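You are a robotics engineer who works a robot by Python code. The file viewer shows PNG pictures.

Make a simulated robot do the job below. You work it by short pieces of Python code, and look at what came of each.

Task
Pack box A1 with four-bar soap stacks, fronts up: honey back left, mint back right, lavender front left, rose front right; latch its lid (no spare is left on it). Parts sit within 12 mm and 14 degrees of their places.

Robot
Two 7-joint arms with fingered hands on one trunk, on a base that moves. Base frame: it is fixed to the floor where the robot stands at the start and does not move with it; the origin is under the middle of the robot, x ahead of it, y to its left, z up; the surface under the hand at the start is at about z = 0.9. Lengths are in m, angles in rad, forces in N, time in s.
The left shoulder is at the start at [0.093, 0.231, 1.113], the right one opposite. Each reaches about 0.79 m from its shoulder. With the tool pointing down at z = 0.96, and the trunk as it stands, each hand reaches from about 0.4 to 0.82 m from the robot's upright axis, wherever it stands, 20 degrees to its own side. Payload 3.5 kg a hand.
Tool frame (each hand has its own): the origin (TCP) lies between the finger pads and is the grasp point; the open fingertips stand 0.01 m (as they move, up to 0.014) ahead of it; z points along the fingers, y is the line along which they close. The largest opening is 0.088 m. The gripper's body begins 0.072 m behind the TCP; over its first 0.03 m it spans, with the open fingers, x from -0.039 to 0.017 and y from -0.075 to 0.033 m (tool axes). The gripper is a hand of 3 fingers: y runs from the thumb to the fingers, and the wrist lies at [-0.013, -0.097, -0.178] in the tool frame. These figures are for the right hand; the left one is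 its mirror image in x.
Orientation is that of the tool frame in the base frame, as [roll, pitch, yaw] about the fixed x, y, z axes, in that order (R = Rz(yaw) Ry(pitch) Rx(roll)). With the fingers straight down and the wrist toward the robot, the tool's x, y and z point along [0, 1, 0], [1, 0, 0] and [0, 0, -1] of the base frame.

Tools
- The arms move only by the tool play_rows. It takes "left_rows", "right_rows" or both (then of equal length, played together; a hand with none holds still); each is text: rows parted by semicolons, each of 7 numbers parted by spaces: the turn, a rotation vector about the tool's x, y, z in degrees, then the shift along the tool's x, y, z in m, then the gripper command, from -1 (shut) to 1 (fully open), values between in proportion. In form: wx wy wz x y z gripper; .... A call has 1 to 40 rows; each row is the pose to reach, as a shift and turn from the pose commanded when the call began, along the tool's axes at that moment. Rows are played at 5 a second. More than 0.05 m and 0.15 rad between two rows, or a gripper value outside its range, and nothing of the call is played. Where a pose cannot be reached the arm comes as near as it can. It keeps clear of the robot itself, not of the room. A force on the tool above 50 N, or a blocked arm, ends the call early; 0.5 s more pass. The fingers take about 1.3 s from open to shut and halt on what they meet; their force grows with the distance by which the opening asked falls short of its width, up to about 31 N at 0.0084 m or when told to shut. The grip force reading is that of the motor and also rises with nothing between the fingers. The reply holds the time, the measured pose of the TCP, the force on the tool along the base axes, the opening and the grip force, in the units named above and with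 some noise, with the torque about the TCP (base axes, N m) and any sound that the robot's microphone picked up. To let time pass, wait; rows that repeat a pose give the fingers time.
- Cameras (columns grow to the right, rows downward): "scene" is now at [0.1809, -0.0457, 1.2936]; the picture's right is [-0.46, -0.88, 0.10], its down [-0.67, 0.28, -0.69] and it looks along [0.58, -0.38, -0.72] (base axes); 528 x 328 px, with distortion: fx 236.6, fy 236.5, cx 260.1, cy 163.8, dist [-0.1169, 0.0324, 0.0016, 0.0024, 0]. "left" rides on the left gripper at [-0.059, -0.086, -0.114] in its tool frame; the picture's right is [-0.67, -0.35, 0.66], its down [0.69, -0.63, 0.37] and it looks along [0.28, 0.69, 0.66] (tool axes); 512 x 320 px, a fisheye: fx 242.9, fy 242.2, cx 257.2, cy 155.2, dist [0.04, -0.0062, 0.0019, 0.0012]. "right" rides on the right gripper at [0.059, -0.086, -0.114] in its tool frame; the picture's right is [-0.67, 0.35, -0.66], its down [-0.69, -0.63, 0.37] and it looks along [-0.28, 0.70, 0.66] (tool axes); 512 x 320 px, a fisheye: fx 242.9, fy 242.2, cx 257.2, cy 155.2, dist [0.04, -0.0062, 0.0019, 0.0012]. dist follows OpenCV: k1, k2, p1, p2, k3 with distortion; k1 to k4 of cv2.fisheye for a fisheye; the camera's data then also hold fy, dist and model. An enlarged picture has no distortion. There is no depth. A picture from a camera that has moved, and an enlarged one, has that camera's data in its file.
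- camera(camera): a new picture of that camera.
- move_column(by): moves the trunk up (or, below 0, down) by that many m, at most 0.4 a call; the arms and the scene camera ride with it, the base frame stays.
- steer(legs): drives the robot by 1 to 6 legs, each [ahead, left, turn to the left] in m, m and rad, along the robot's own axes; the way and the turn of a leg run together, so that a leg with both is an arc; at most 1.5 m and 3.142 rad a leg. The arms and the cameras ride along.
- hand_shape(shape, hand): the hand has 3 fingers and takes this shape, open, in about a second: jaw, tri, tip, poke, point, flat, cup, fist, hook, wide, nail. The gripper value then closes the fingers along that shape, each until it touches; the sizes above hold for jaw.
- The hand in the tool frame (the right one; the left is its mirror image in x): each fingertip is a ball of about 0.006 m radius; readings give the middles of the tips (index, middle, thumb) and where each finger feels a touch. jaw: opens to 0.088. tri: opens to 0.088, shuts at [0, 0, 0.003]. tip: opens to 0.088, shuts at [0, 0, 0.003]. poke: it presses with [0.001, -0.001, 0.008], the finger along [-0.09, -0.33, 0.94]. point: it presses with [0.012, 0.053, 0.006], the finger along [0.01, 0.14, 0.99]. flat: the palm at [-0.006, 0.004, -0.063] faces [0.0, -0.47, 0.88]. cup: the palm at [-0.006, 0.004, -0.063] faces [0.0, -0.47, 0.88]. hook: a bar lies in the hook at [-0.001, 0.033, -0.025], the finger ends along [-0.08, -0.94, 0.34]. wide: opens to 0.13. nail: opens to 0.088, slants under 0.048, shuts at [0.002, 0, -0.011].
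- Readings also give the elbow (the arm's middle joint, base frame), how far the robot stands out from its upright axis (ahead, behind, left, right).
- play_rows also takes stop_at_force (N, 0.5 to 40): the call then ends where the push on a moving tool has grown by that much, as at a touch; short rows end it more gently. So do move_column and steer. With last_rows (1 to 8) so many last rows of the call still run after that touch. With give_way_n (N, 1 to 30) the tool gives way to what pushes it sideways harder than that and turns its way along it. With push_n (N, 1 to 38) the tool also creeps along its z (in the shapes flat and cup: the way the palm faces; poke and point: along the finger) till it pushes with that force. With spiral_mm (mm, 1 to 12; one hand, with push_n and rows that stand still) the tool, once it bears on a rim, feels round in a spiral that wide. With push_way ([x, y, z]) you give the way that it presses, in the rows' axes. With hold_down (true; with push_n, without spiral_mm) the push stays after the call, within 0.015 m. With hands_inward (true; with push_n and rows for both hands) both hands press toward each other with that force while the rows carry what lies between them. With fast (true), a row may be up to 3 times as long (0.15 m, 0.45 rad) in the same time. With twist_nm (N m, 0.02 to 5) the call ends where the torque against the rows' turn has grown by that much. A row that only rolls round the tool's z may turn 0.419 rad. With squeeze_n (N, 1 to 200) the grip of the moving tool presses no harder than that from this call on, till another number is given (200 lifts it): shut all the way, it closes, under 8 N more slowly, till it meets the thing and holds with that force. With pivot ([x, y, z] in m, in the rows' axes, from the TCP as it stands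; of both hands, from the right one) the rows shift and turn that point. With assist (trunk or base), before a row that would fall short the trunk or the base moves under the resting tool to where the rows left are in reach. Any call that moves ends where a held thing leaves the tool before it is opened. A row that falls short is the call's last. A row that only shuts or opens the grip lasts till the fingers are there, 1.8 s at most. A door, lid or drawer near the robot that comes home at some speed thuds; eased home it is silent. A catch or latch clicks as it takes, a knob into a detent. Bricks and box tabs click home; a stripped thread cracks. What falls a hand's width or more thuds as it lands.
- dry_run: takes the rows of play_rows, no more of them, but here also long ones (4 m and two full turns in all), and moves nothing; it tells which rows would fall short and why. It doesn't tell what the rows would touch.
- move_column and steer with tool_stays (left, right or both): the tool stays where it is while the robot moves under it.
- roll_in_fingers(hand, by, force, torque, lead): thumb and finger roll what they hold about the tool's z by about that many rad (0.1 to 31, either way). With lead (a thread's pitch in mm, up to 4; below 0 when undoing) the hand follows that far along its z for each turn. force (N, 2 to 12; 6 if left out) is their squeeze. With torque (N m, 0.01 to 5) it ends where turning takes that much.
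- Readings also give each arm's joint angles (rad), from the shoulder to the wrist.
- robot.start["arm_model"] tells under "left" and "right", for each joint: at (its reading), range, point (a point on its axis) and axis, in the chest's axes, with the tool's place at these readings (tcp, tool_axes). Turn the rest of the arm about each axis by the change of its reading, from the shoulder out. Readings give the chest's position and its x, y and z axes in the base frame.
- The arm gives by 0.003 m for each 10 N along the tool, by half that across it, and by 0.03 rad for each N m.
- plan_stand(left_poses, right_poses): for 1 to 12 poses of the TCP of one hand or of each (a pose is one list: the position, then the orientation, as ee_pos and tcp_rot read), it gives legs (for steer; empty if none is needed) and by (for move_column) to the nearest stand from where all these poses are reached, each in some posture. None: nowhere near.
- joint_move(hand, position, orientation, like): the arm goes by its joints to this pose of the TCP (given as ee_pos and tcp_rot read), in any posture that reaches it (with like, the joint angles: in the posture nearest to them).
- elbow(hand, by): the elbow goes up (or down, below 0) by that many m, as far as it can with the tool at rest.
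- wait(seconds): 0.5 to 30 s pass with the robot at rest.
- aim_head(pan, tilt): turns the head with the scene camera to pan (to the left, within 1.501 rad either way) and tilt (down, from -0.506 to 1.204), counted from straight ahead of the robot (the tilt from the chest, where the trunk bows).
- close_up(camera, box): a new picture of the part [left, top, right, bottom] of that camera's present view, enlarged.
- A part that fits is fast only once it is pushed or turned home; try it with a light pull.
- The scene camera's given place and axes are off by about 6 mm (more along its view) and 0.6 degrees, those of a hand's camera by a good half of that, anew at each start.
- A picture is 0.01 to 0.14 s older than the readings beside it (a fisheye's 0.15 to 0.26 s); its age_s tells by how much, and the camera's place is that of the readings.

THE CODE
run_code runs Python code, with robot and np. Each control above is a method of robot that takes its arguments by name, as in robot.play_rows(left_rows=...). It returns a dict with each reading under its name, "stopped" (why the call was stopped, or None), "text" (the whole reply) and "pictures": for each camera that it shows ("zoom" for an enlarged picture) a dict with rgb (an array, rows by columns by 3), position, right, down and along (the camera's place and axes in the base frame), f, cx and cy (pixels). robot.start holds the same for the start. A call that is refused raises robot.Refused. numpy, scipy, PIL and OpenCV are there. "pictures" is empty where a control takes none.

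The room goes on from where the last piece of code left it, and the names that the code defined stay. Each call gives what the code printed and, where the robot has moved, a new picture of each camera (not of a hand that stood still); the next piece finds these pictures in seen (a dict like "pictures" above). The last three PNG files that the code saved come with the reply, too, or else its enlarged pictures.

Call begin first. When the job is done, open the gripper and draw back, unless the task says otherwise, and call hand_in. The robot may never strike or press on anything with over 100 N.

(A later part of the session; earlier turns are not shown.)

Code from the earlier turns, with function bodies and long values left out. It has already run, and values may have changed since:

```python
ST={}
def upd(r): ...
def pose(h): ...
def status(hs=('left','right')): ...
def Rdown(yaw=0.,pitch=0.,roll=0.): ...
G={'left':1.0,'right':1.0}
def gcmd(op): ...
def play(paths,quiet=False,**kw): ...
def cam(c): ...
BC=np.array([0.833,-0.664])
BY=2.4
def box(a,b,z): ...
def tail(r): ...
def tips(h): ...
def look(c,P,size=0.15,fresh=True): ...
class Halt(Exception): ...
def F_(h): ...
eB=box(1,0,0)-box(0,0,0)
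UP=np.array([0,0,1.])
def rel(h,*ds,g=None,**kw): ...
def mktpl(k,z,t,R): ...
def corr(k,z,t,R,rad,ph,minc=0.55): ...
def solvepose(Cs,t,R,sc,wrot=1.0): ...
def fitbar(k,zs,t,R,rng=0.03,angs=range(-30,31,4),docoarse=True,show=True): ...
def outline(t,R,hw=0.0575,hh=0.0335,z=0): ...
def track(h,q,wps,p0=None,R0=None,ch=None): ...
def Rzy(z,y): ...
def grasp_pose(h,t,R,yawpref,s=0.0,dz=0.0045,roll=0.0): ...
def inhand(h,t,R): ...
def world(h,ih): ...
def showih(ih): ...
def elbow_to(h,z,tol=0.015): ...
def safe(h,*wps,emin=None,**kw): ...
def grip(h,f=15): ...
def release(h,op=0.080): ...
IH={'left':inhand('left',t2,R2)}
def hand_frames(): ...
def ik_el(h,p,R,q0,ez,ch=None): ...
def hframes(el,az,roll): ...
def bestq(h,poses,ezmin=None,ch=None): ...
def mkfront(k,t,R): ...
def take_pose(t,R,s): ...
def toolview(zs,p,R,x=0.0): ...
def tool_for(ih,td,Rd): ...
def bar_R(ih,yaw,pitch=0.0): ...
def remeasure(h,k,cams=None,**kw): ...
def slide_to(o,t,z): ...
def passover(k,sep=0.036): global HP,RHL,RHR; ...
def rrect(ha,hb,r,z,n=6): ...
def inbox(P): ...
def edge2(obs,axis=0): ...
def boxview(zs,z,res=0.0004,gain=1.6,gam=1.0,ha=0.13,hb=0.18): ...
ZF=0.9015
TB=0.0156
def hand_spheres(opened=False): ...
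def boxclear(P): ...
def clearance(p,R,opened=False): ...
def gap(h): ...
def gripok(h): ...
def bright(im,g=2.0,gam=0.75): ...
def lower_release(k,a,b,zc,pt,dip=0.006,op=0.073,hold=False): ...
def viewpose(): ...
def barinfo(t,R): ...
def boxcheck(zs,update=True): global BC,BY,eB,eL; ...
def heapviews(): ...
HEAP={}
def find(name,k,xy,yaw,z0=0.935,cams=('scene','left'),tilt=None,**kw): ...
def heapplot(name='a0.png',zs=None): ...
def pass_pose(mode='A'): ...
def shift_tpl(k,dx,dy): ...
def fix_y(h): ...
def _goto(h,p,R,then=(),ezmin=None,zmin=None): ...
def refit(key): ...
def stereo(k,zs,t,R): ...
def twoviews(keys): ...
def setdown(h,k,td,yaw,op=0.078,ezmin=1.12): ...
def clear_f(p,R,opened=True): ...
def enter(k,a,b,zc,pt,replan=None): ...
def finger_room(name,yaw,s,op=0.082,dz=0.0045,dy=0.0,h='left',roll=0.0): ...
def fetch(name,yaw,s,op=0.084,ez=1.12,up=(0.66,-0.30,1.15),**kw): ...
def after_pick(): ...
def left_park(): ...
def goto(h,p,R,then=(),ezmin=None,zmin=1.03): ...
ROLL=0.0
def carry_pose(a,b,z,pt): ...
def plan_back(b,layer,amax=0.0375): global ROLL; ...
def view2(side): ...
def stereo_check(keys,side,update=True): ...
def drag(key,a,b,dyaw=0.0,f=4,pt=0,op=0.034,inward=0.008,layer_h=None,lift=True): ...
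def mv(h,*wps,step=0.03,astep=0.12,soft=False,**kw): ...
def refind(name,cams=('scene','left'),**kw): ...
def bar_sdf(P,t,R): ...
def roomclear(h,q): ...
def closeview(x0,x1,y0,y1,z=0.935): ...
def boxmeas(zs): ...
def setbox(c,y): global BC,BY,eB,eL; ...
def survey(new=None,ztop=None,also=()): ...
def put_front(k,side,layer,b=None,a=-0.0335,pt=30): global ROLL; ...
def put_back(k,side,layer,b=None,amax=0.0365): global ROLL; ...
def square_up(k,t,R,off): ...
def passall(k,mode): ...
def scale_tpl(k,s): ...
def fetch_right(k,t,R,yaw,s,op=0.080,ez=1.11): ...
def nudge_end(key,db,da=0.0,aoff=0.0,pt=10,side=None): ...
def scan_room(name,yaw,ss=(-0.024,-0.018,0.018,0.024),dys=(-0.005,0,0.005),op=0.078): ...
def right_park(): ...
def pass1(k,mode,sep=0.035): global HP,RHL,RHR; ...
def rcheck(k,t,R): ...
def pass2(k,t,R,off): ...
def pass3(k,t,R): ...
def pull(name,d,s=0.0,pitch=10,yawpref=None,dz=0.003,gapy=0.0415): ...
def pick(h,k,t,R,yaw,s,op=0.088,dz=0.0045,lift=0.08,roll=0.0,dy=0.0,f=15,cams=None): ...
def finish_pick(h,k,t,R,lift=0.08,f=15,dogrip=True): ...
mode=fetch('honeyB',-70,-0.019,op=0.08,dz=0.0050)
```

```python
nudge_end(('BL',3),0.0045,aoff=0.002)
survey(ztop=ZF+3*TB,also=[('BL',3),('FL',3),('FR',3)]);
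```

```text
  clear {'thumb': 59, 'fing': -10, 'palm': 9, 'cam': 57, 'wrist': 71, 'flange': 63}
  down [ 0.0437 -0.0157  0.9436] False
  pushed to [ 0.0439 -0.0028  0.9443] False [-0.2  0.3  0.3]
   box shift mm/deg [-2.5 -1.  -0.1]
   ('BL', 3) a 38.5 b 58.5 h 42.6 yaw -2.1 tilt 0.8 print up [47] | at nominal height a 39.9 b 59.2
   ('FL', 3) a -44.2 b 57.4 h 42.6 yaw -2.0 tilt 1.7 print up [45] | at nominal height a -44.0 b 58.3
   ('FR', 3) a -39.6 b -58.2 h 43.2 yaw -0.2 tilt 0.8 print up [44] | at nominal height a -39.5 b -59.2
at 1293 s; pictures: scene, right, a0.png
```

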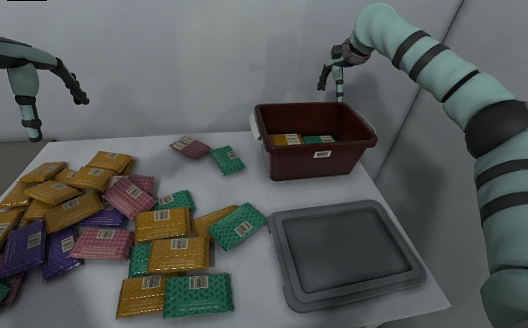

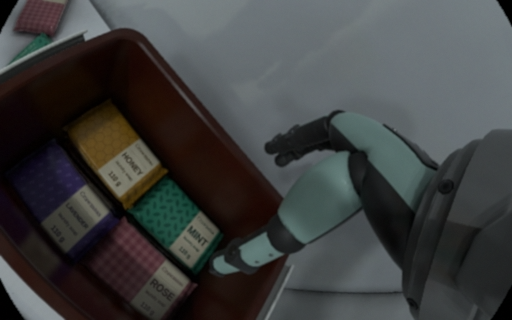

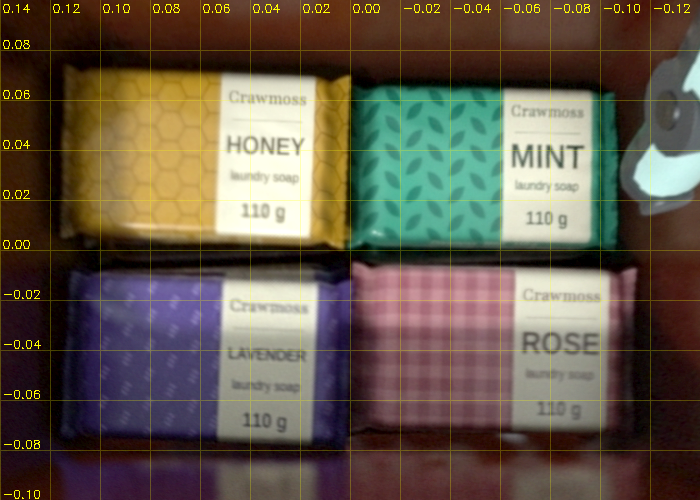

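```python
drag(('FL',3),-0.0375,0.0583,f=3,pt=20,op=0.02,inward=0.0)
survey(ztop=ZF+3*TB,also=[('BL',3),('FL',3),('FR',3)]); print(BC,BY)
```

```text
clear {'thumb': -9, 'fing': 51, 'palm': 45, 'cam': 56, 'wrist': 78, 'flange': 36} {'thumb': -1, 'fing': 50, 'palm': 52, 'cam': 56, 'wrist': 79, 'flange': 39}
  touch: top at h 52.5 True
  after: moved [ 0.0074  0.0002 -0.0011] F [ 0.5 -0.4  2.8] top h [52.2 50.8 62.7]
   box shift mm/deg [-0.3 -0.7 -0. ]
   ('BL', 3) a 38.4 b 58.7 h 42.5 yaw -2.1 tilt 0.8 print up [47] | at nominal height a 39.8 b 59.3
   ('FL', 3) a -43.7 b 57.5 h 42.4 yaw -1.9 tilt 1.8 print up [45] | at nominal height a -43.6 b 58.3
   ('FR', 3) a -39.2 b -58.3 h 43.1 yaw -0.1 tilt 0.9 print up [44] | at nominal height a -39.1 b -59.2
[ 0.8348 -0.6641] 1.5215985192737422
at 1305 s; pictures: scene, a0.png
```

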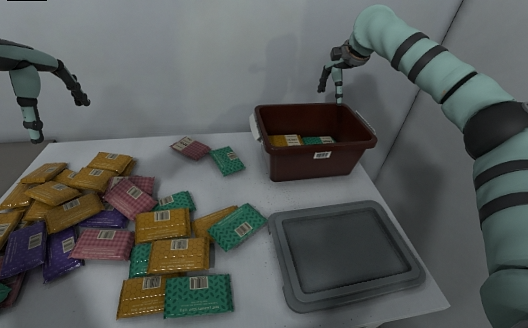

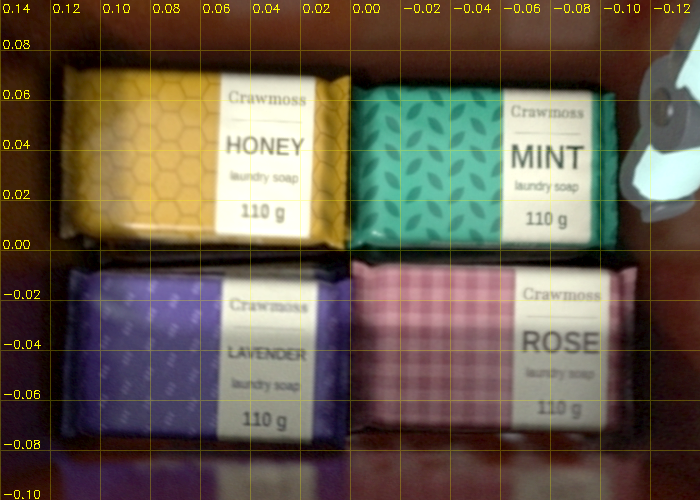

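```python
Rt=Rdown(BY,22); mv('right',(box(-0.01,0.05,1.075),Rt,gcmd(0.006))); upd(robot.wait(seconds=0.5))
f=np.array(ST['right_fingertips']); fm=(f[0]+f[1])/2; print(f)
tp=lambda a,b,z: box(a,b,z)-Rt@fm
ztop=ZF+0.049; a0=-0.024
print(clearance(tp(a0,0.058,ztop+0.006),Rt))
mv('right',(tp(a0,0.058,ztop+0.022),Rt),step=0.02)
r=mv('right',(tp(a0,0.058,ztop),Rt),step=0.002,stop_at_force=2,soft=True,quiet=True); upd(robot.wait(seconds=0.5))
print(bool(r['stopped']),[inbox(x).round(4) for x in tips('right')],F_('right').round(1))
z=look('right',box(-0.04,0.058,ztop),0.17)
```

```text
[[ 0.0052  0.0078  0.0032]
 [-0.009   0.0103  0.0034]
 [-0.0002 -0.0089  0.0008]]
{'thumb': 12, 'fing': 48, 'palm': 55, 'cam': 58, 'wrist': 83, 'flange': 48}
True [array([-0.0241,  0.0678,  0.9592]), array([-0.0231,  0.0526,  0.96  ]), array([-0.0412,  0.0626,  0.9676])] [ 0.9 -0.4  0.7]
at 1312 s; pictures: scene, right, 1858_zoom.png
```

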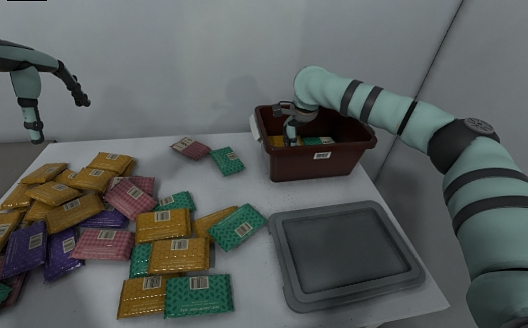

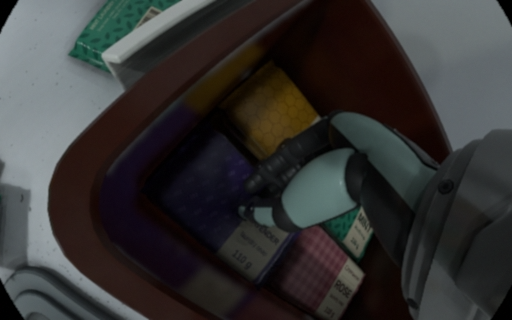

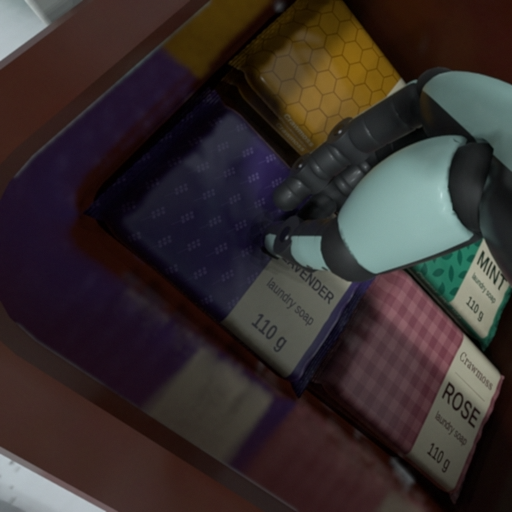

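```python
ZF=0.9030; TB=0.0164
p,R0=pose('right'); d=0.008*eB; n=5
P=[(p,R0,G['right'])]*5+[(p+d*s,R0,G['right']) for s in np.linspace(0,1,n+1)[1:]]; P+=[P[-1]]*3
r=play({'right':P},push_n=4,push_way=[float(v) for v in R0.T@[0,0,-1]]); print('moved',(inbox(pose('right')[0])-inbox(p)).round(4),'F',F_('right').round(1),[inbox(x).round(4) for x in tips('right')]); print(tail(r))
rel('right',0.004*UP,0.012*UP,0.03*UP); mv('right',(box(-0.01,0.05,1.075),Rt),step=0.03)
survey(ztop=ZF+3*TB,also=[('BL',3),('FL',3),('FR',3)]); print(BC,BY)
```

```text
moved [ 0.0064 -0.0007 -0.0013] F [-0.5 -1.1  4.7] [array([-0.0173,  0.0656,  0.9591]), array([-0.0166,  0.0519,  0.9587]), array([-0.0348,  0.0619,  0.9663])]

   box shift mm/deg [-0.2  1.   0.2]
   ('BL', 3) a 38.0 b 58.1 h 41.8 yaw -2.2 tilt 0.8 print up [47] | at nominal height a 38.2 b 58.2
   ('FL', 3) a -43.2 b 57.3 h 41.5 yaw -1.9 tilt 1.5 print up [45] | at nominal height a -43.1 b 57.5
   ('FR', 3) a -38.9 b -59.0 h 42.1 yaw -0.2 tilt 0.9 print up [44] | at nominal height a -39.0 b -59.1
[ 0.8347 -0.6636] 1.6148761415986541
at 1320 s; pictures: scene, right, a0.png
```

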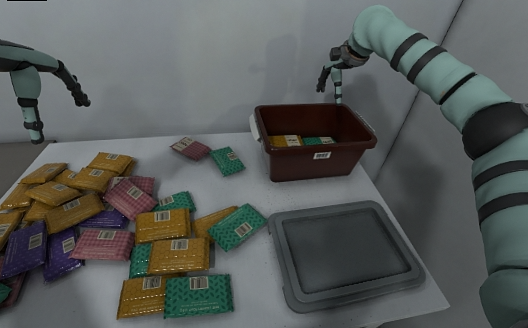

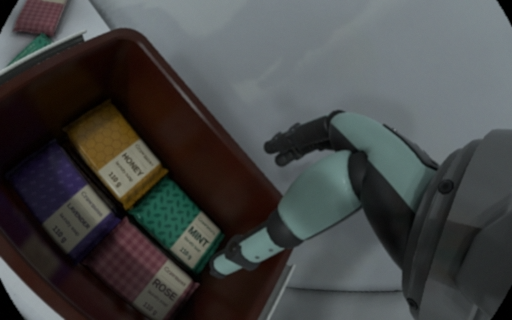

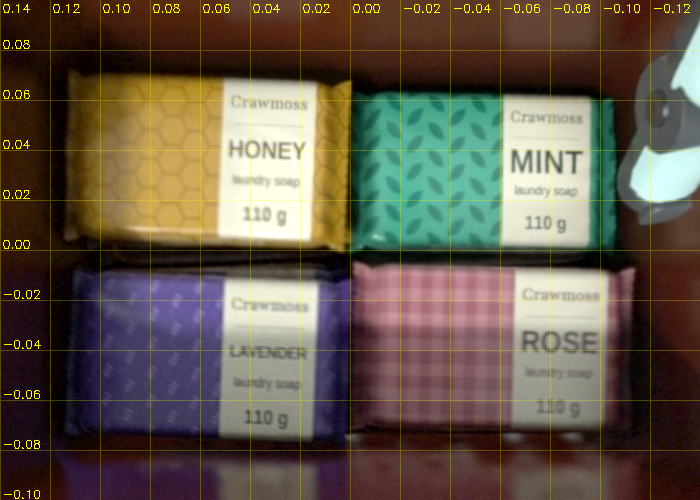

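```python
mv('right',(box(-0.01,0.05,1.085),Rdown(BY,30)))
upd(robot.hand_shape(shape='poke',hand='right')); upd(robot.wait(seconds=0.5)); print(ST['right_fingertips'],G)
for pt in (25,30,35,40):
    Rt=Rdown(BY,pt); f=np.array(ST['right_fingertips']); p=box(-0.077,0.058,ZF+3*TB+0.005)-Rt@f[0]
    print(pt,clearance(p,Rt),[(boxclear((p+Rt@x)[None])*1000).round(1) for x in f], bestq('right',[(p,Rt)])[0])
z=look('scene',pose('right')[0]+0.04*UP,0.25)
```

```text
[[0.0017, 0.0006, 0.0027], [-0.0083, -0.0024, -0.04], [0.0054, -0.0023, -0.0322]] {'left': 1.0, 'right': 1.0}
25 {'thumb': -13, 'fing': 34, 'palm': 26, 'cam': 57, 'wrist': 76, 'flange': 34} [array([6.2]), array([25.4]), array([21.5])] 0.9330431877002008
30 {'thumb': -8, 'fing': 32, 'palm': 32, 'cam': 58, 'wrist': 78, 'flange': 36} [array([6.2]), array([28.7]), array([24.2])] 0.8386943325281133
35 {'thumb': -6, 'fing': 30, 'palm': 38, 'cam': 60, 'wrist': 81, 'flange': 39} [array([6.2]), array([31.8]), array([26.8])] 0.7459392866377939
40 {'thumb': -19, 'fing': 27, 'palm': 43, 'cam': 60, 'wrist': 84, 'flange': 43} [array([6.2]), array([34.7]), array([29.2])] 0.6553664992685131
at 1324 s; pictures: scene, right, 1880_zoom.png
```

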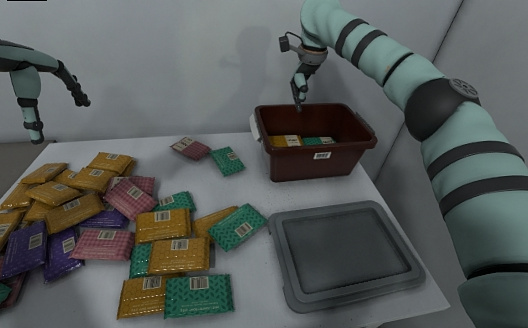

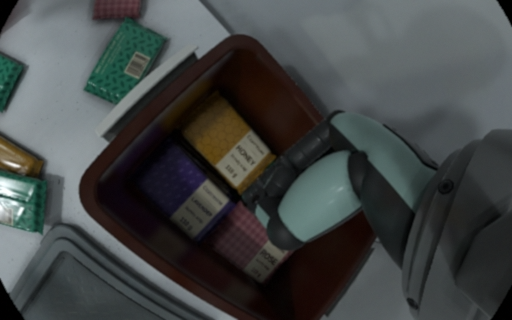

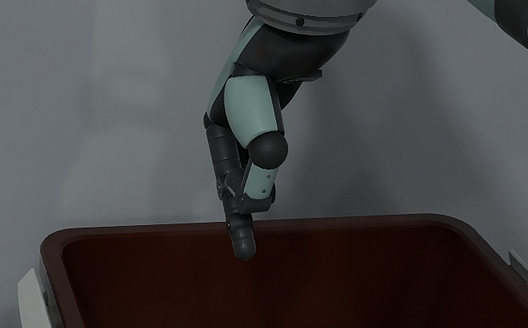

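```python
Rt=Rdown(BY,33); f0=np.array(ST['right_fingertips'])[0]; tp=lambda a,b,z: box(a,b,z)-Rt@f0; top=ZF+3*TB
mv('right',(tp(-0.05,0.058,1.03),Rt),(tp(-0.073,0.058,top+0.03),Rt),(tp(-0.0765,0.058,top+0.014),Rt),step=0.02); upd(robot.wait(seconds=0.5)); print(inbox(tips('right')[0]).round(4),F_('right').round(1))
r=mv('right',(tp(-0.0765,0.058,top+0.001),Rt),step=0.002,stop_at_force=2.5,soft=True,quiet=True); upd(robot.wait(seconds=0.5)); print(bool(r['stopped']),inbox(tips('right')[0]).round(4),F_('right').round(1))
z=look('right',box(-0.06,0.058,top),0.12)
p=pose('right')[0]
r=mv('right',(p+0.003*eB-0.001*UP,Rt),(p+0.0075*eB-0.0015*UP,Rt),step=0.0015,stop_at_force=6,soft=True,quiet=True); print(bool(r['stopped']),inbox(tips('right')[0]).round(4),F_('right').round(1))
rel('right',0.004*UP,0.012*UP,0.03*UP+0.005*eB); mv('right',(box(-0.01,0.05,1.085),Rt),step=0.03)
upd(robot.hand_shape(shape='jaw',hand='right'))
survey(ztop=ZF+3*TB,also=[('BL',3),('FL',3),('FR',3)]); print(BC,BY)
```

```text
[-0.0759  0.0599  0.9656] [ 1.6  0.8 -0.3]
True [-0.0745  0.0582  0.9642] [ 3.3 -0.6 -1.1]
False [-0.0678  0.0581  0.9638] [-0.3 -0.5 -0.1]
   box shift mm/deg [ 0.3 -0.9  0.1]
   ('BL', 3) a 37.9 b 58.2 h 41.8 yaw -2.1 tilt 0.9 print up [47] | at nominal height a 38.1 b 58.2
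   ('FL', 3) a -43.2 b 57.3 h 41.6 yaw -1.9 tilt 1.6 print up [45] | at nominal height a -43.2 b 57.5
   ('FR', 3) a -38.9 b -59.1 h 42.5 yaw -0.1 tilt 0.9 print up [45] | at nominal height a -38.9 b -59.2
[ 0.8349 -0.6641] 1.668510774435493
at 1339 s; pictures: scene, right, a0.png
```

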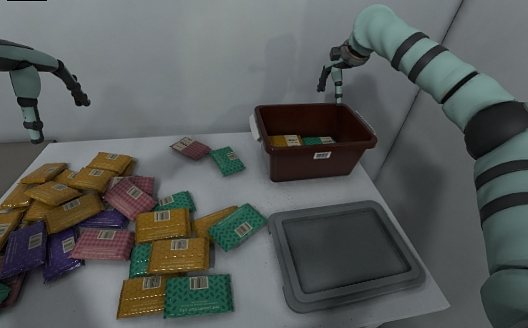

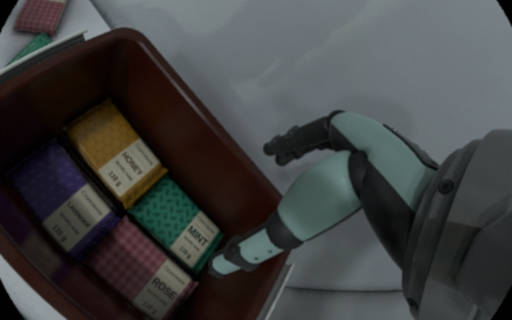

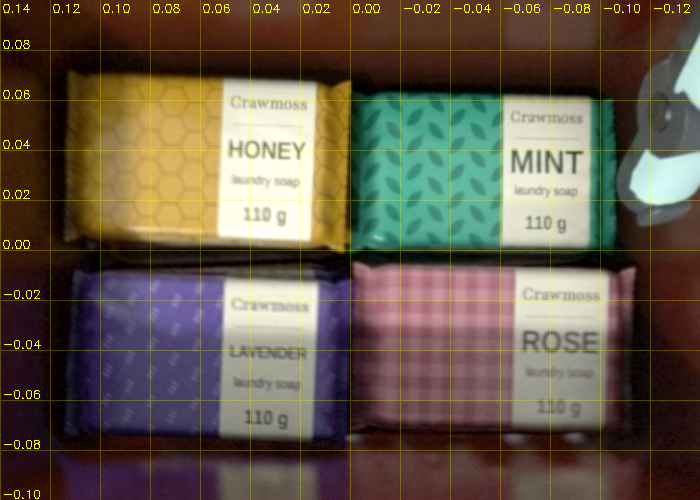

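```python
right_park(); upd(robot.aim_head(pan=0.0,tilt=0.8))
goto('left',np.array([0.64,-0.38,1.12]),Rdown(20),ezmin=1.12); upd(robot.wait(seconds=0.6)); cam('scene');cam('left')
refind('mintA',docoarse=True,rng=0.012,angs=range(-6,7,3)); refind('honeyE')
print(finger_room('mintA',34,-0.019,op=0.082))
k,t,R=HEAP['mintA']; pg,Rg=grasp_pose('left',t,R,34,-0.019); print(pg,bestq('left',[(pg+0.14*UP,Rg),(pg,Rg)],1.12))
closeview(0.52,0.72,-0.56,-0.33,0.925)
```

```text
mintA mint: t [ 0.6173 -0.4465  0.9217] yaw -56.2 n [ 0. -0.  1.] inl [50, 53] [0.91, 0.92]
honeyE honey: t [ 0.5596 -0.328   0.9232] yaw 89.4 n [ 0.01 -0.    1.  ] inl [47, 30] 
('thumb/fingers mm', {}, 'tip z', array([0.923, 0.923, 0.923]))
[ 0.6278 -0.4623  0.9262] (0.13425004832017606, array([ 2.0992,  0.262 , -1.4039,  1.4914,  2.1402, -2.1862,  2.8154]), array([ 0.4869, -0.2247,  1.27  ]))
at 1352 s; pictures: scene, right, left, a0.png
```

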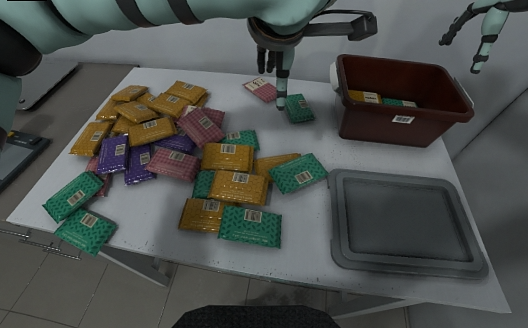

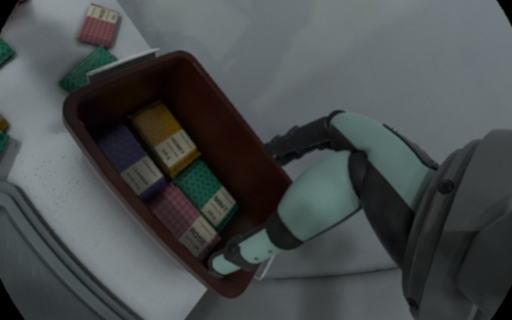

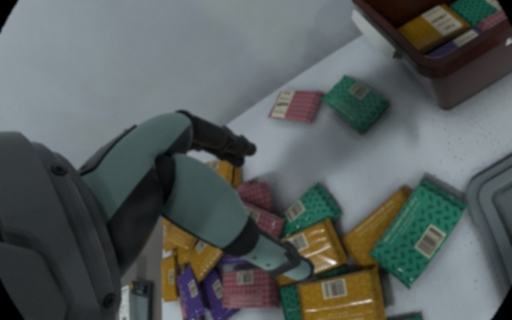

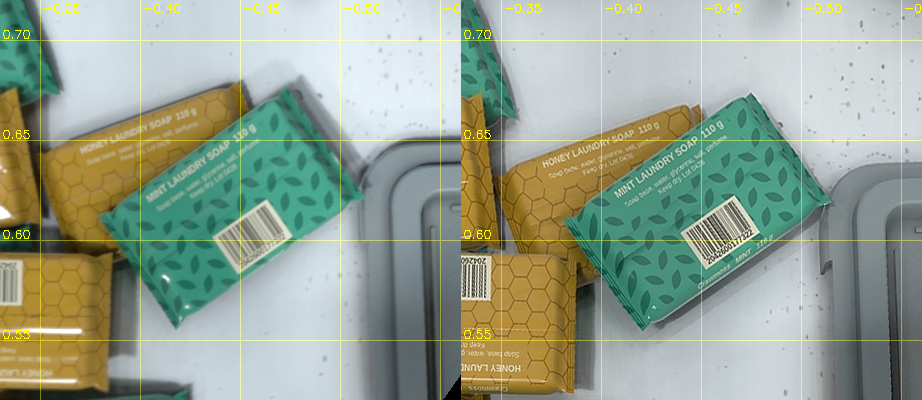

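```python
mode=fetch('mintA',34,-0.019,op=0.082); print(mode)
```

```text
mint: t [ 0.6177 -0.4468  0.9217] yaw -56.2 n [0. 0. 1.] inl [42, 27] 
  at grasp, off (tool mm) [-1.5  0.6  0.1] [-0.2  0.1  2.1]  
  grip 0.0616 14.5 [[-0.0051, 0.0391, 0.003], [0.0085, 0.0399, 0.0031], [0.0002, -0.0369, 0.002]] [0.9 0.  3.4]
   inliers [15, 34]   in hand: t(mm) [21.8  2.2  3.5] u [-0.997  0.024 -0.077] v [ 0.024  1.    -0.002] n [ 0.077 -0.003 -0.997]
B
at 1370 s; pictures: scene, left, 1929_zoom.png, 1936_zoom.png, 1938_zoom.png
```

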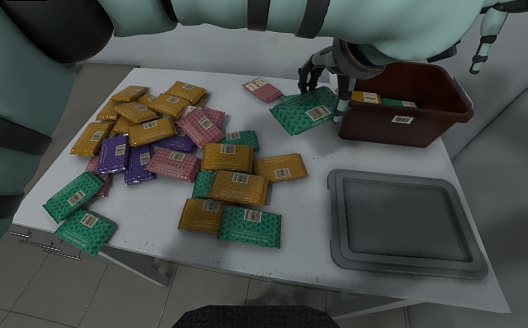

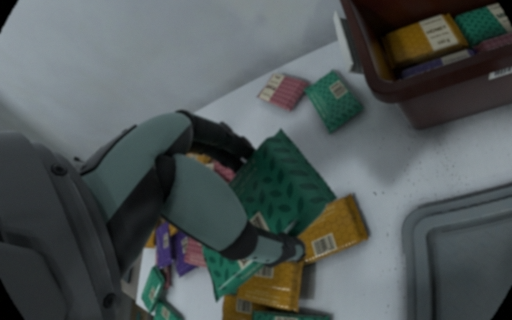

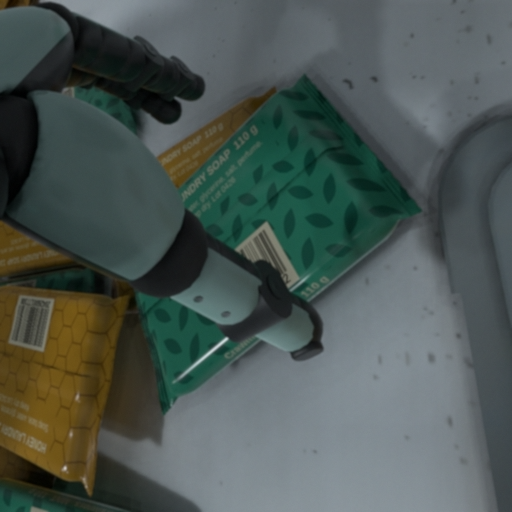

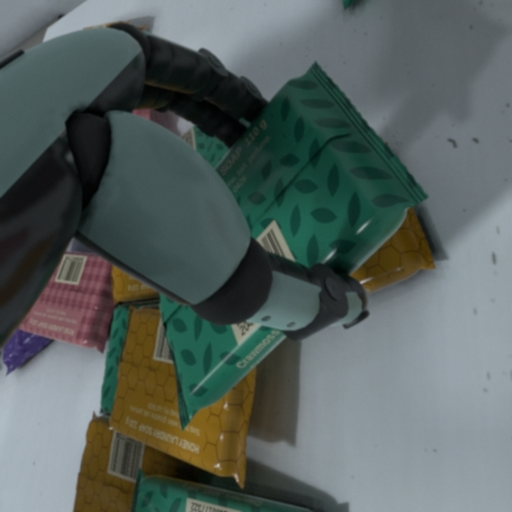

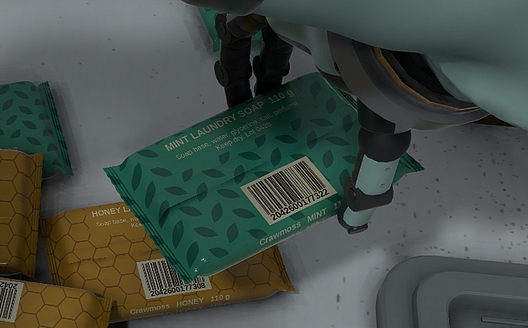

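```python
mv('left',([0.64,-0.30,1.16],Rdown(5)))
passall('mint',mode)
```

```text
(split joint move) [ 1.8  0.9 -1.   1.9  2.  -2.1  2. ] [ 1.4  0.5 -0.2  1.3  2.5 -1.4 -0.5]
  (joint move refused, using rows)
  front/back inliers [36] [16] differ mm [-2.5  2.4  2.2] [-0.9 -1.  -1.7]
   in hand: t(mm) [19.8  1.3  4.2] u [-0.992  0.05  -0.118] v [ 0.051  0.999 -0.002] n [ 0.118 -0.008 -0.993]
  right view: inl [25] mid-plane z at tips 4.3 mm (want 3), t [-13.4   0.7   4.6] gap 0.0877 [ 0.2  0.4 -0.6]
   pose err [ 0.  -0.1 -0.8]
  right view: inl [24] mid-plane z at tips 1.7 mm (want 3), t [-13.1   2.7   2. ] gap 0.0877 [ 0.   0.5 -0.2]
  grip 0.0645 15.3 [[0.0047, 0.0413, 0.0038], [-0.0086, 0.0407, 0.003], [-0.0002, -0.0349, 0.003]] [ 0.5 -0.8  0.1]
  right view: inl [25] mid-plane z at tips 0.5 mm (want 3), t [-14.2   4.7   0.9] gap 0.0639 [-0.2 -0.1 -1.8]
   inliers [23]   in hand: t(mm) [-13.4   3.   -0.8] u [-1.     0.006 -0.015] v [0.005 1.    0.027] n [ 0.016  0.027 -1.   ]
at 1404 s; pictures: scene, right, left, 1966_zoom.png, 1970_zoom.png, 1974_zoom.png
```

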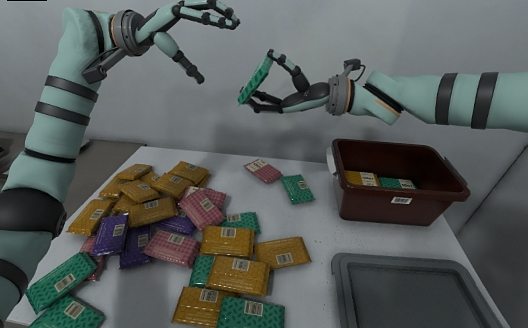

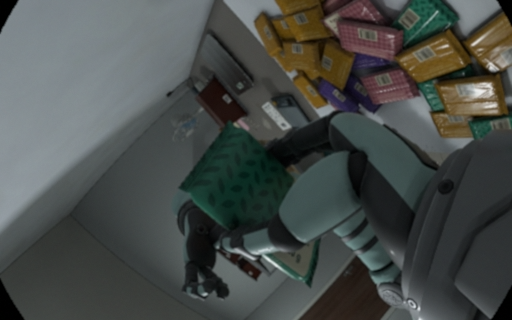

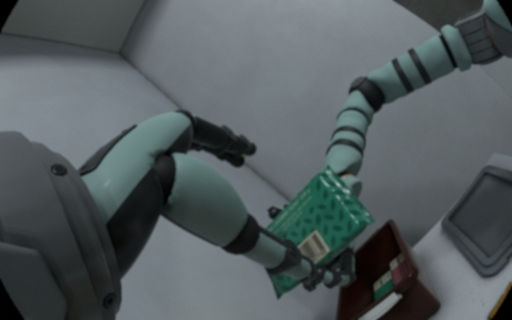

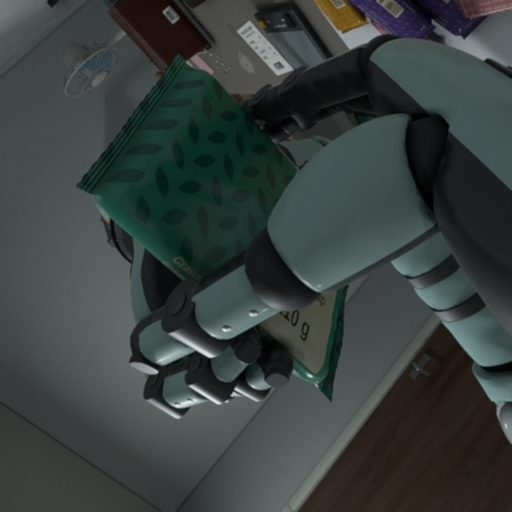

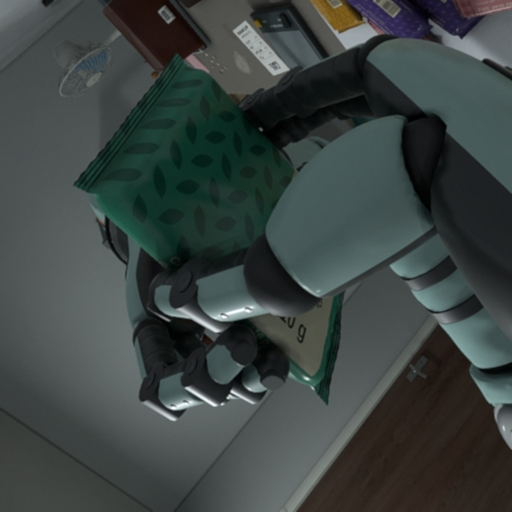

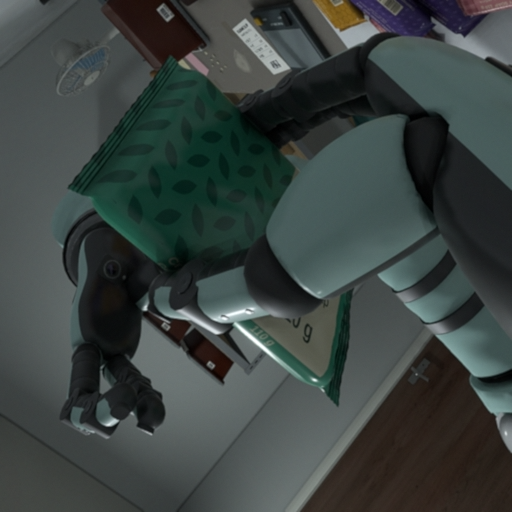

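```python
left_park(); upd(robot.aim_head(pan=-0.3,tilt=0.6)); status()
put_back('mintF','R',3,b=-0.0595)
right_park()
```

```text
left p [ 0.6395 -0.1996  1.1891] x [0.18 0.98 0.  ] y [ 0.98 -0.18 -0.  ] z [-0.  0. -1.] F [-0.1 -0.7 -0.5] op 0.0873 gf 0.0 elb [0.408 0.035 1.224] q [ 1.61  1.08 -0.7   1.87  2.08 -2.01  1.44]
right p [ 0.7272 -0.3426  1.2628] x [ 1.   -0.    0.03] y [ 0.02  0.58 -0.81] z [-0.02  0.81  0.58] F [-0.2 -0.1  0.5] op 0.0657 gf 15.0 elb [ 0.529 -0.756  1.303] q [ 2.08  1.08 -1.89  1.6  -2.16 -0.77  1.34]
base [ 0.1659 -0.4277  0.1645] chest [ 0.1825 -0.4236  1.1527] out [0.614, 0.265, 0.49, 0.461] trunk [-0.226, 0.229] t 1406.9 stopped None
  (split joint move) [ 2.1  1.1 -1.9  1.6 -2.2 -0.8  1.3] [ 1.5  1.5 -1.1  1.6  1.8 -1.4  1.1]
   inliers [12, 2]   in hand: t(mm) [-13.4   3.   -0.8] u [-1.     0.006 -0.015] v [0.005 1.    0.027] n [ 0.016  0.027 -1.   ]
  back plan [  0.0365   0.9754 -12.    ] roll 0
  min clear {'thumb': 59, 'fing': 3, 'palm': 40, 'cam': 20, 'wrist': 38, 'flange': 23}
  down: bar at [ 0.0378 -0.0607 -0.0007] free [-0.2 -0.2 -1.6] {'thumb': 64, 'fing': 0, 'palm': 39, 'cam': 19, 'wrist': 37, 'flange': 23} 
   box shift mm/deg [ 0.6  0.5 -0.1]
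   ('BR', 3) a 43.0 b -56.8 h 42.0 yaw -0.4 tilt 0.5 print up [51] | at nominal height a 43.1 b -57.0
   ('FR', 3) a -38.7 b -59.2 h 42.3 yaw -0.1 tilt 0.9 print up [45] | at nominal height a -38.8 b -59.3
at 1424 s; pictures: scene, right, left, a0.png
```

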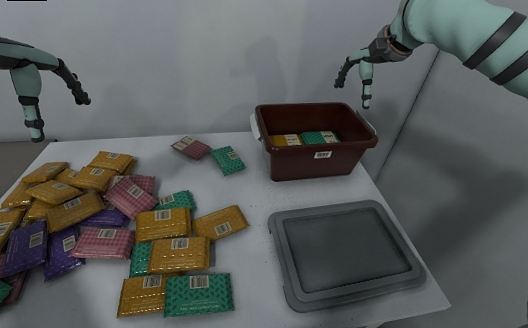

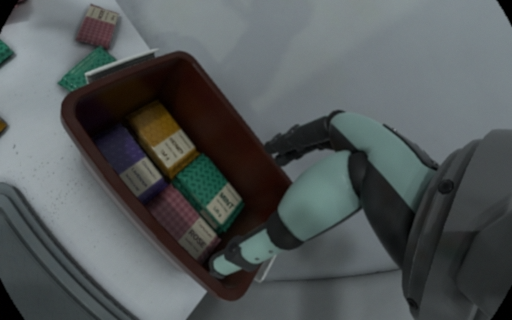

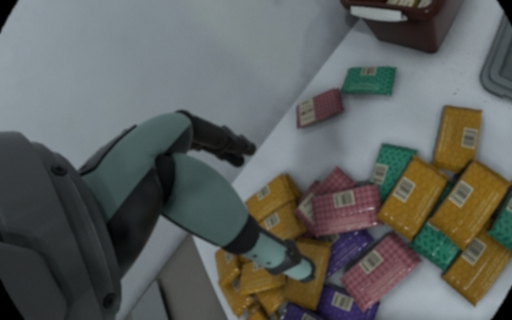

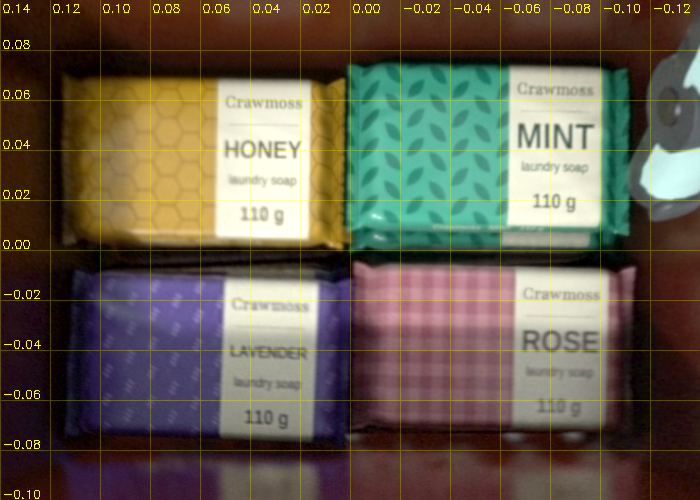

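```python
upd(robot.aim_head(pan=0.3,tilt=0.8))
mv('left',([0.69,-0.15,1.11],Rdown(-35))); upd(robot.wait(seconds=0.6)); cam('scene');cam('left')
refind('roseB',docoarse=True,rng=0.012,angs=range(-6,7,3)); refind('roseE',docoarse=True,rng=0.012,angs=range(-6,7,3)); refind('honeyD')
find('lav6','lav',(0.668,-0.148),82,z0=0.915)
find('roseU','roseF',(0.765,-0.18),-95,z0=0.93)
scan_room('roseB',-38,ss=(0.018,),dys=(-0.003,0,0.003),op=0.08)
scan_room('roseE',-3,ss=(0.018,-0.018),dys=(-0.003,0,0.003),op=0.08)
closeview(0.54,0.82,-0.30,-0.06,0.925)
```

```text
roseB rose: t [ 0.7056 -0.2009  0.9289] yaw 52.1 n [-0.24 -0.02  0.97] inl [54, 31] [0.79, 0.56]
roseE rose: t [ 0.6004 -0.1675  0.9143] yaw 86.5 n [ 0.07 -0.13  0.99] inl [52, 51] [0.51, 0.75]
honeyD honey: t [ 0.6361 -0.2862  0.9172] yaw 97.3 n [-0.24 -0.1   0.96] inl [44, 54] 
lav6 lav: t [ 0.683  -0.1423  0.9051] yaw 82.3 n [ 0.   -0.01  1.  ] inl [20, 16] [0.3, 0.29]
roseU roseF: t [ 0.7874 -0.1603  0.9222] yaw -99.0 n [0. 0. 1.] inl [0, 0] [0.18, 0.21]
roseB 0.018 -0.003 {'lav6': (5.4, 45.0)}
roseB 0.018 0 {'lav6': (5.9, 47.5)}
roseB 0.018 0.003 {}
roseE 0.018 -0.003 {'lav6': (89.0, -1.8)}
roseE 0.018 0 {'lav6': (86.0, -4.2)}
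roseE 0.018 0.003 {'lav6': (83.0, -5.8)}
roseE -0.018 -0.003 {'lav6': (85.8, -4.5)}
roseE -0.018 0 {'lav6': (82.8, -7.2)}
roseE -0.018 0.003 {'lav6': (79.8, -8.5)}
at 1427 s; pictures: scene, left, a0.png
```

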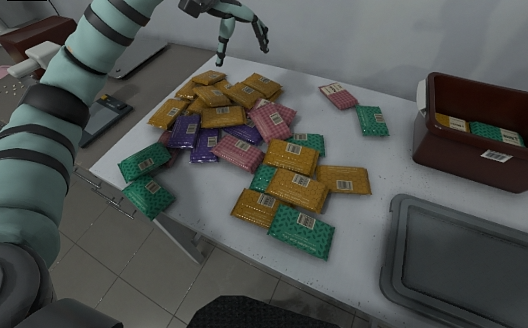

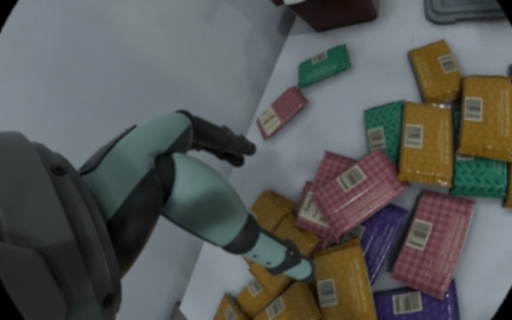

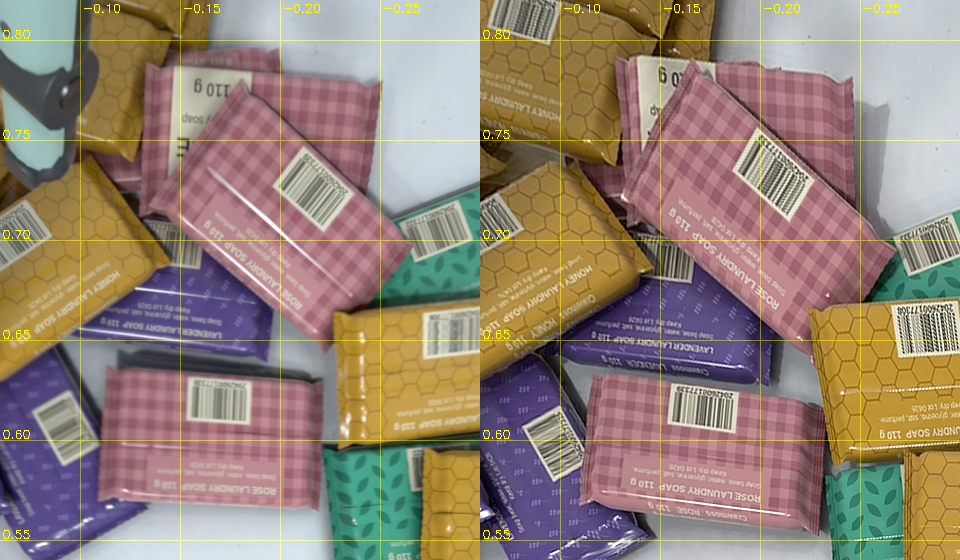

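```python
HEAP.pop('roseU'); LIFTD=np.zeros(3)
def finish_pick(h,k,t,R,lift=0.08,f=15,dogrip=True):
    global LIFTD
    if dogrip: grip(h,f)
    ft=np.array(ST[h+'_fingertips']); IH[h]=inhand(h,t,R); IH[h][0][1]=((ft[0,1]+ft[1,1])/2+ft[2,1])/2+0.0005
    if not gripok(h): raise Halt('odd grip')
    D=LIFTD; LIFTD=np.zeros(3)
    r=rel(h,*[d*UP+D*min(1,max(0,(d-0.002)/0.012)) for d in np.r_[0.003,0.006,0.009,0.012,np.arange(0.018,lift+0.001,0.015)]])
    if r['stopped']: raise Halt('lift')
    upd(robot.wait(seconds=0.5)); remeasure(h,k,[h,'scene'])
    if not gripok(h): raise Halt('lost grip')
LIFTD=np.array([0.011,0.009,0])
mode=fetch('roseB',-38,0.018,op=0.081,dz=0.005); print(mode)
```

```text
rose: t [ 0.706  -0.2008  0.9291] yaw 52.1 n [-0.24 -0.02  0.97] inl [50, 43] 
  at grasp, off (tool mm) [-1.2 -0.1  0.1] [-0.6 -0.4  0.7]  
  grip 0.0654 15.3 [[-0.005, 0.0374, 0.0036], [0.0094, 0.039, 0.0028], [0.0001, -0.0385, 0.0031]] [-0.7  0.4 -0.8]
   inliers [35, 43]   in hand: t(mm) [-16.8   0.4   5.9] u [ 0.997  0.008 -0.073] v [ 0.009 -1.     0.005] n [-0.073 -0.005 -0.997]
A
at 1439 s; pictures: scene, left, 2034_zoom.png, 2041_zoom.png, 2043_zoom.png
```

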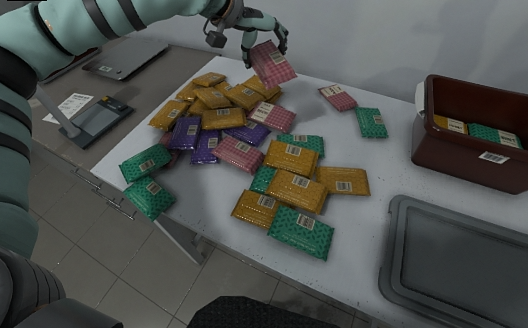

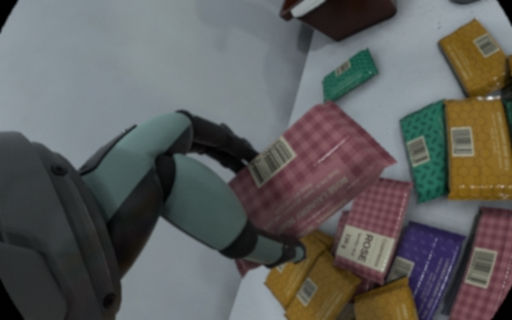

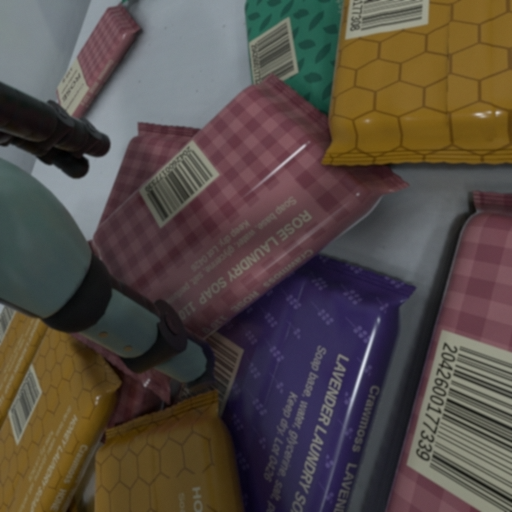

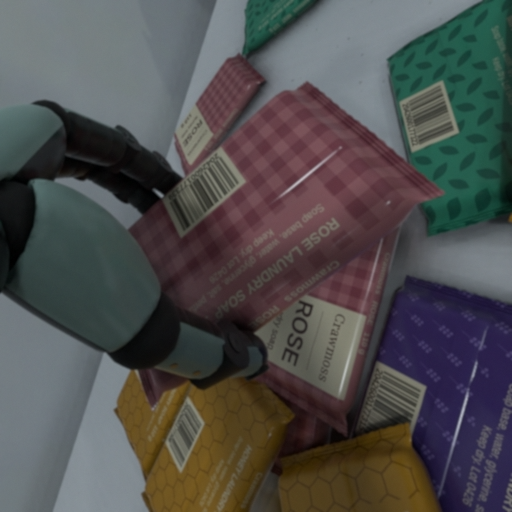

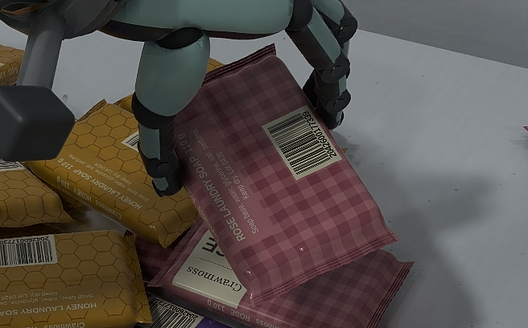

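```python
passall('rose',mode)
```

```text
front/back inliers [38] [37] differ mm [ 0.8 -1.   1.5] [-0.7  0.2  0.6]
   in hand: t(mm) [-16.2   0.6   5.5] u [ 0.998  0.02  -0.062] v [ 0.02  -1.     0.001] n [-0.062 -0.002 -0.998]
  right view: inl [24] mid-plane z at tips 3.3 mm (want 3), t [-17.4  -1.2   3.4] gap 0.0874 [ 0.2  0.  -1.2]
   pose err [0.6 0.7 0.8]
  grip 0.0648 14.9 [[0.0051, 0.0397, 0.0041], [-0.009, 0.0398, 0.0038], [-0.0006, -0.0356, 0.0037]] [0.5 0.1 0.3]
  right view: inl [22] mid-plane z at tips 4.2 mm (want 3), t [-17.7  -1.3   4.3] gap 0.0634 [-0.7  0.5 -0.6]
   inliers [22]   in hand: t(mm) [-17.6  -1.5   4.6] u [-0.999 -0.015  0.029] v [-0.014  1.     0.026] n [-0.029  0.026 -0.999]
at 1455 s; pictures: scene, right, left, 2058_zoom.png, 2062_zoom.png, 2066_zoom.png
```

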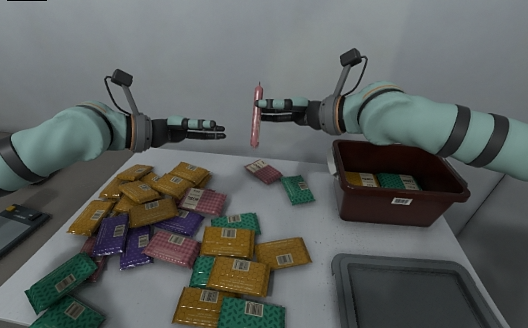

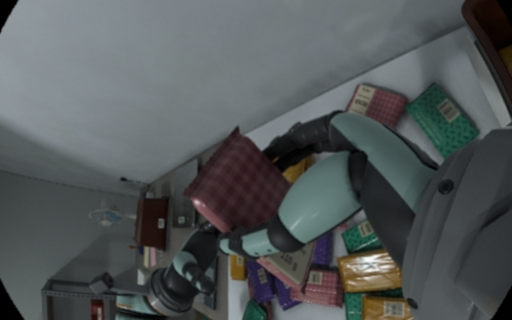

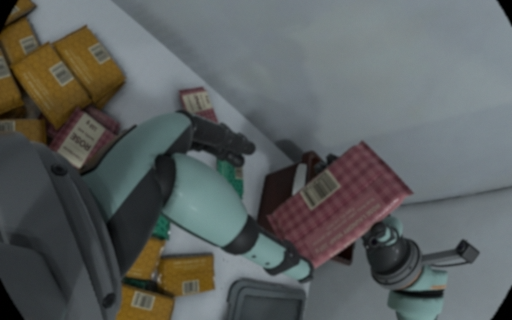

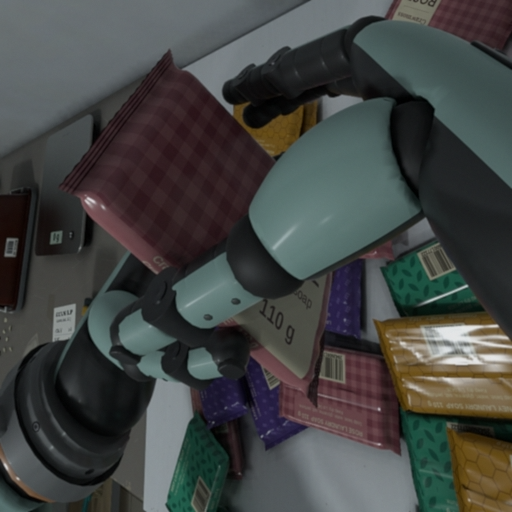

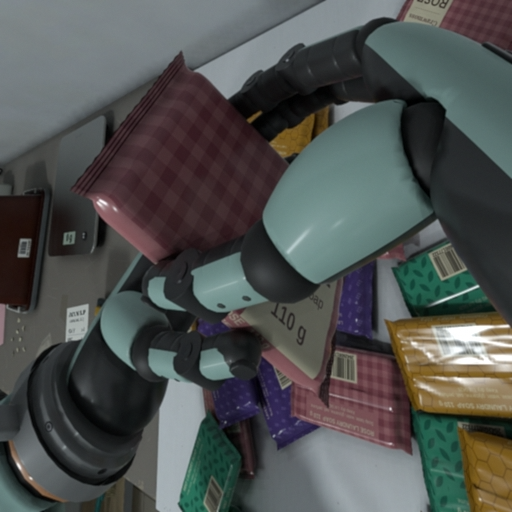

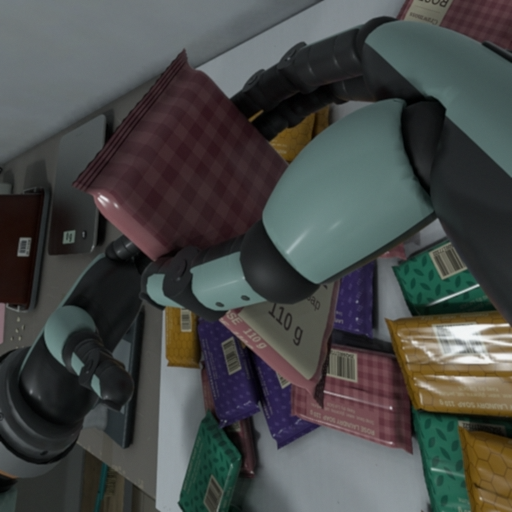

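```python
def put_front2(k,side,layer,b,a=-0.0315,pt=26):
    global ROLL
    ROLL=0; top=ZF+(layer-1)*TB
    def zc_(pt):
        p,R=carry_pose(a,b,0,pt); f=np.array(ST['right_fingertips'])+[0,0.005,0]
        t_,R_=p+R@IH['right'][0],R@IH['right'][1]
        low=min((p+f@R.T)[:2,2].min()-0.0062, t_[2]-0.0335*abs(R_[2,1])-0.0578*abs(R_[2,0])-0.0065)
        return top+0.001-low
    a,zc,pt=enter(k,a,b,zc_(pt),pt,replan=lambda:(a,zc_(pt),pt))
    print('  zc above top',round(zc-top,4))
    tw,Rw=lower_release(k,a,b,zc,pt,dip=0.0)
    survey((('F'+side,layer),k,box(a-0.004,b,ZF+(layer-0.5)*TB),Rw),also=[('B'+side,layer-1)])
left_park(); upd(robot.aim_head(pan=-0.3,tilt=0.6))
put_front2('roseF','R',4,b=-0.058)
right_park()
```

```text
   inliers [19, 25]   in hand: t(mm) [-18.2   0.4   6.3] u [-0.999 -0.008  0.042] v [-0.007  1.     0.011] n [-0.042  0.011 -0.999]
  min clear {'thumb': 16, 'fing': 43, 'palm': 59, 'cam': 81, 'wrist': 107, 'flange': 70}
  zc above top 0.025
  down: bar at [-0.0326 -0.0581  0.0004] free [-0.8 -0.5 -0.4] {'thumb': 9, 'fing': 50, 'palm': 61, 'cam': 81, 'wrist': 107, 'flange': 70} 
   box shift mm/deg [-0.2 -0.2  0.2]
   ('FR', 4) a -37.0 b -57.0 h 56.2 yaw 0.3 tilt 1.0 print up [47] | at nominal height a -37.1 b -56.4
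   ('BR', 3) a 43.2 b -55.9 h 40.6 yaw -0.5 tilt 0.6 print up [51] | at nominal height a 42.9 b -55.8
at 1472 s; pictures: scene, right, left, a0.png
```

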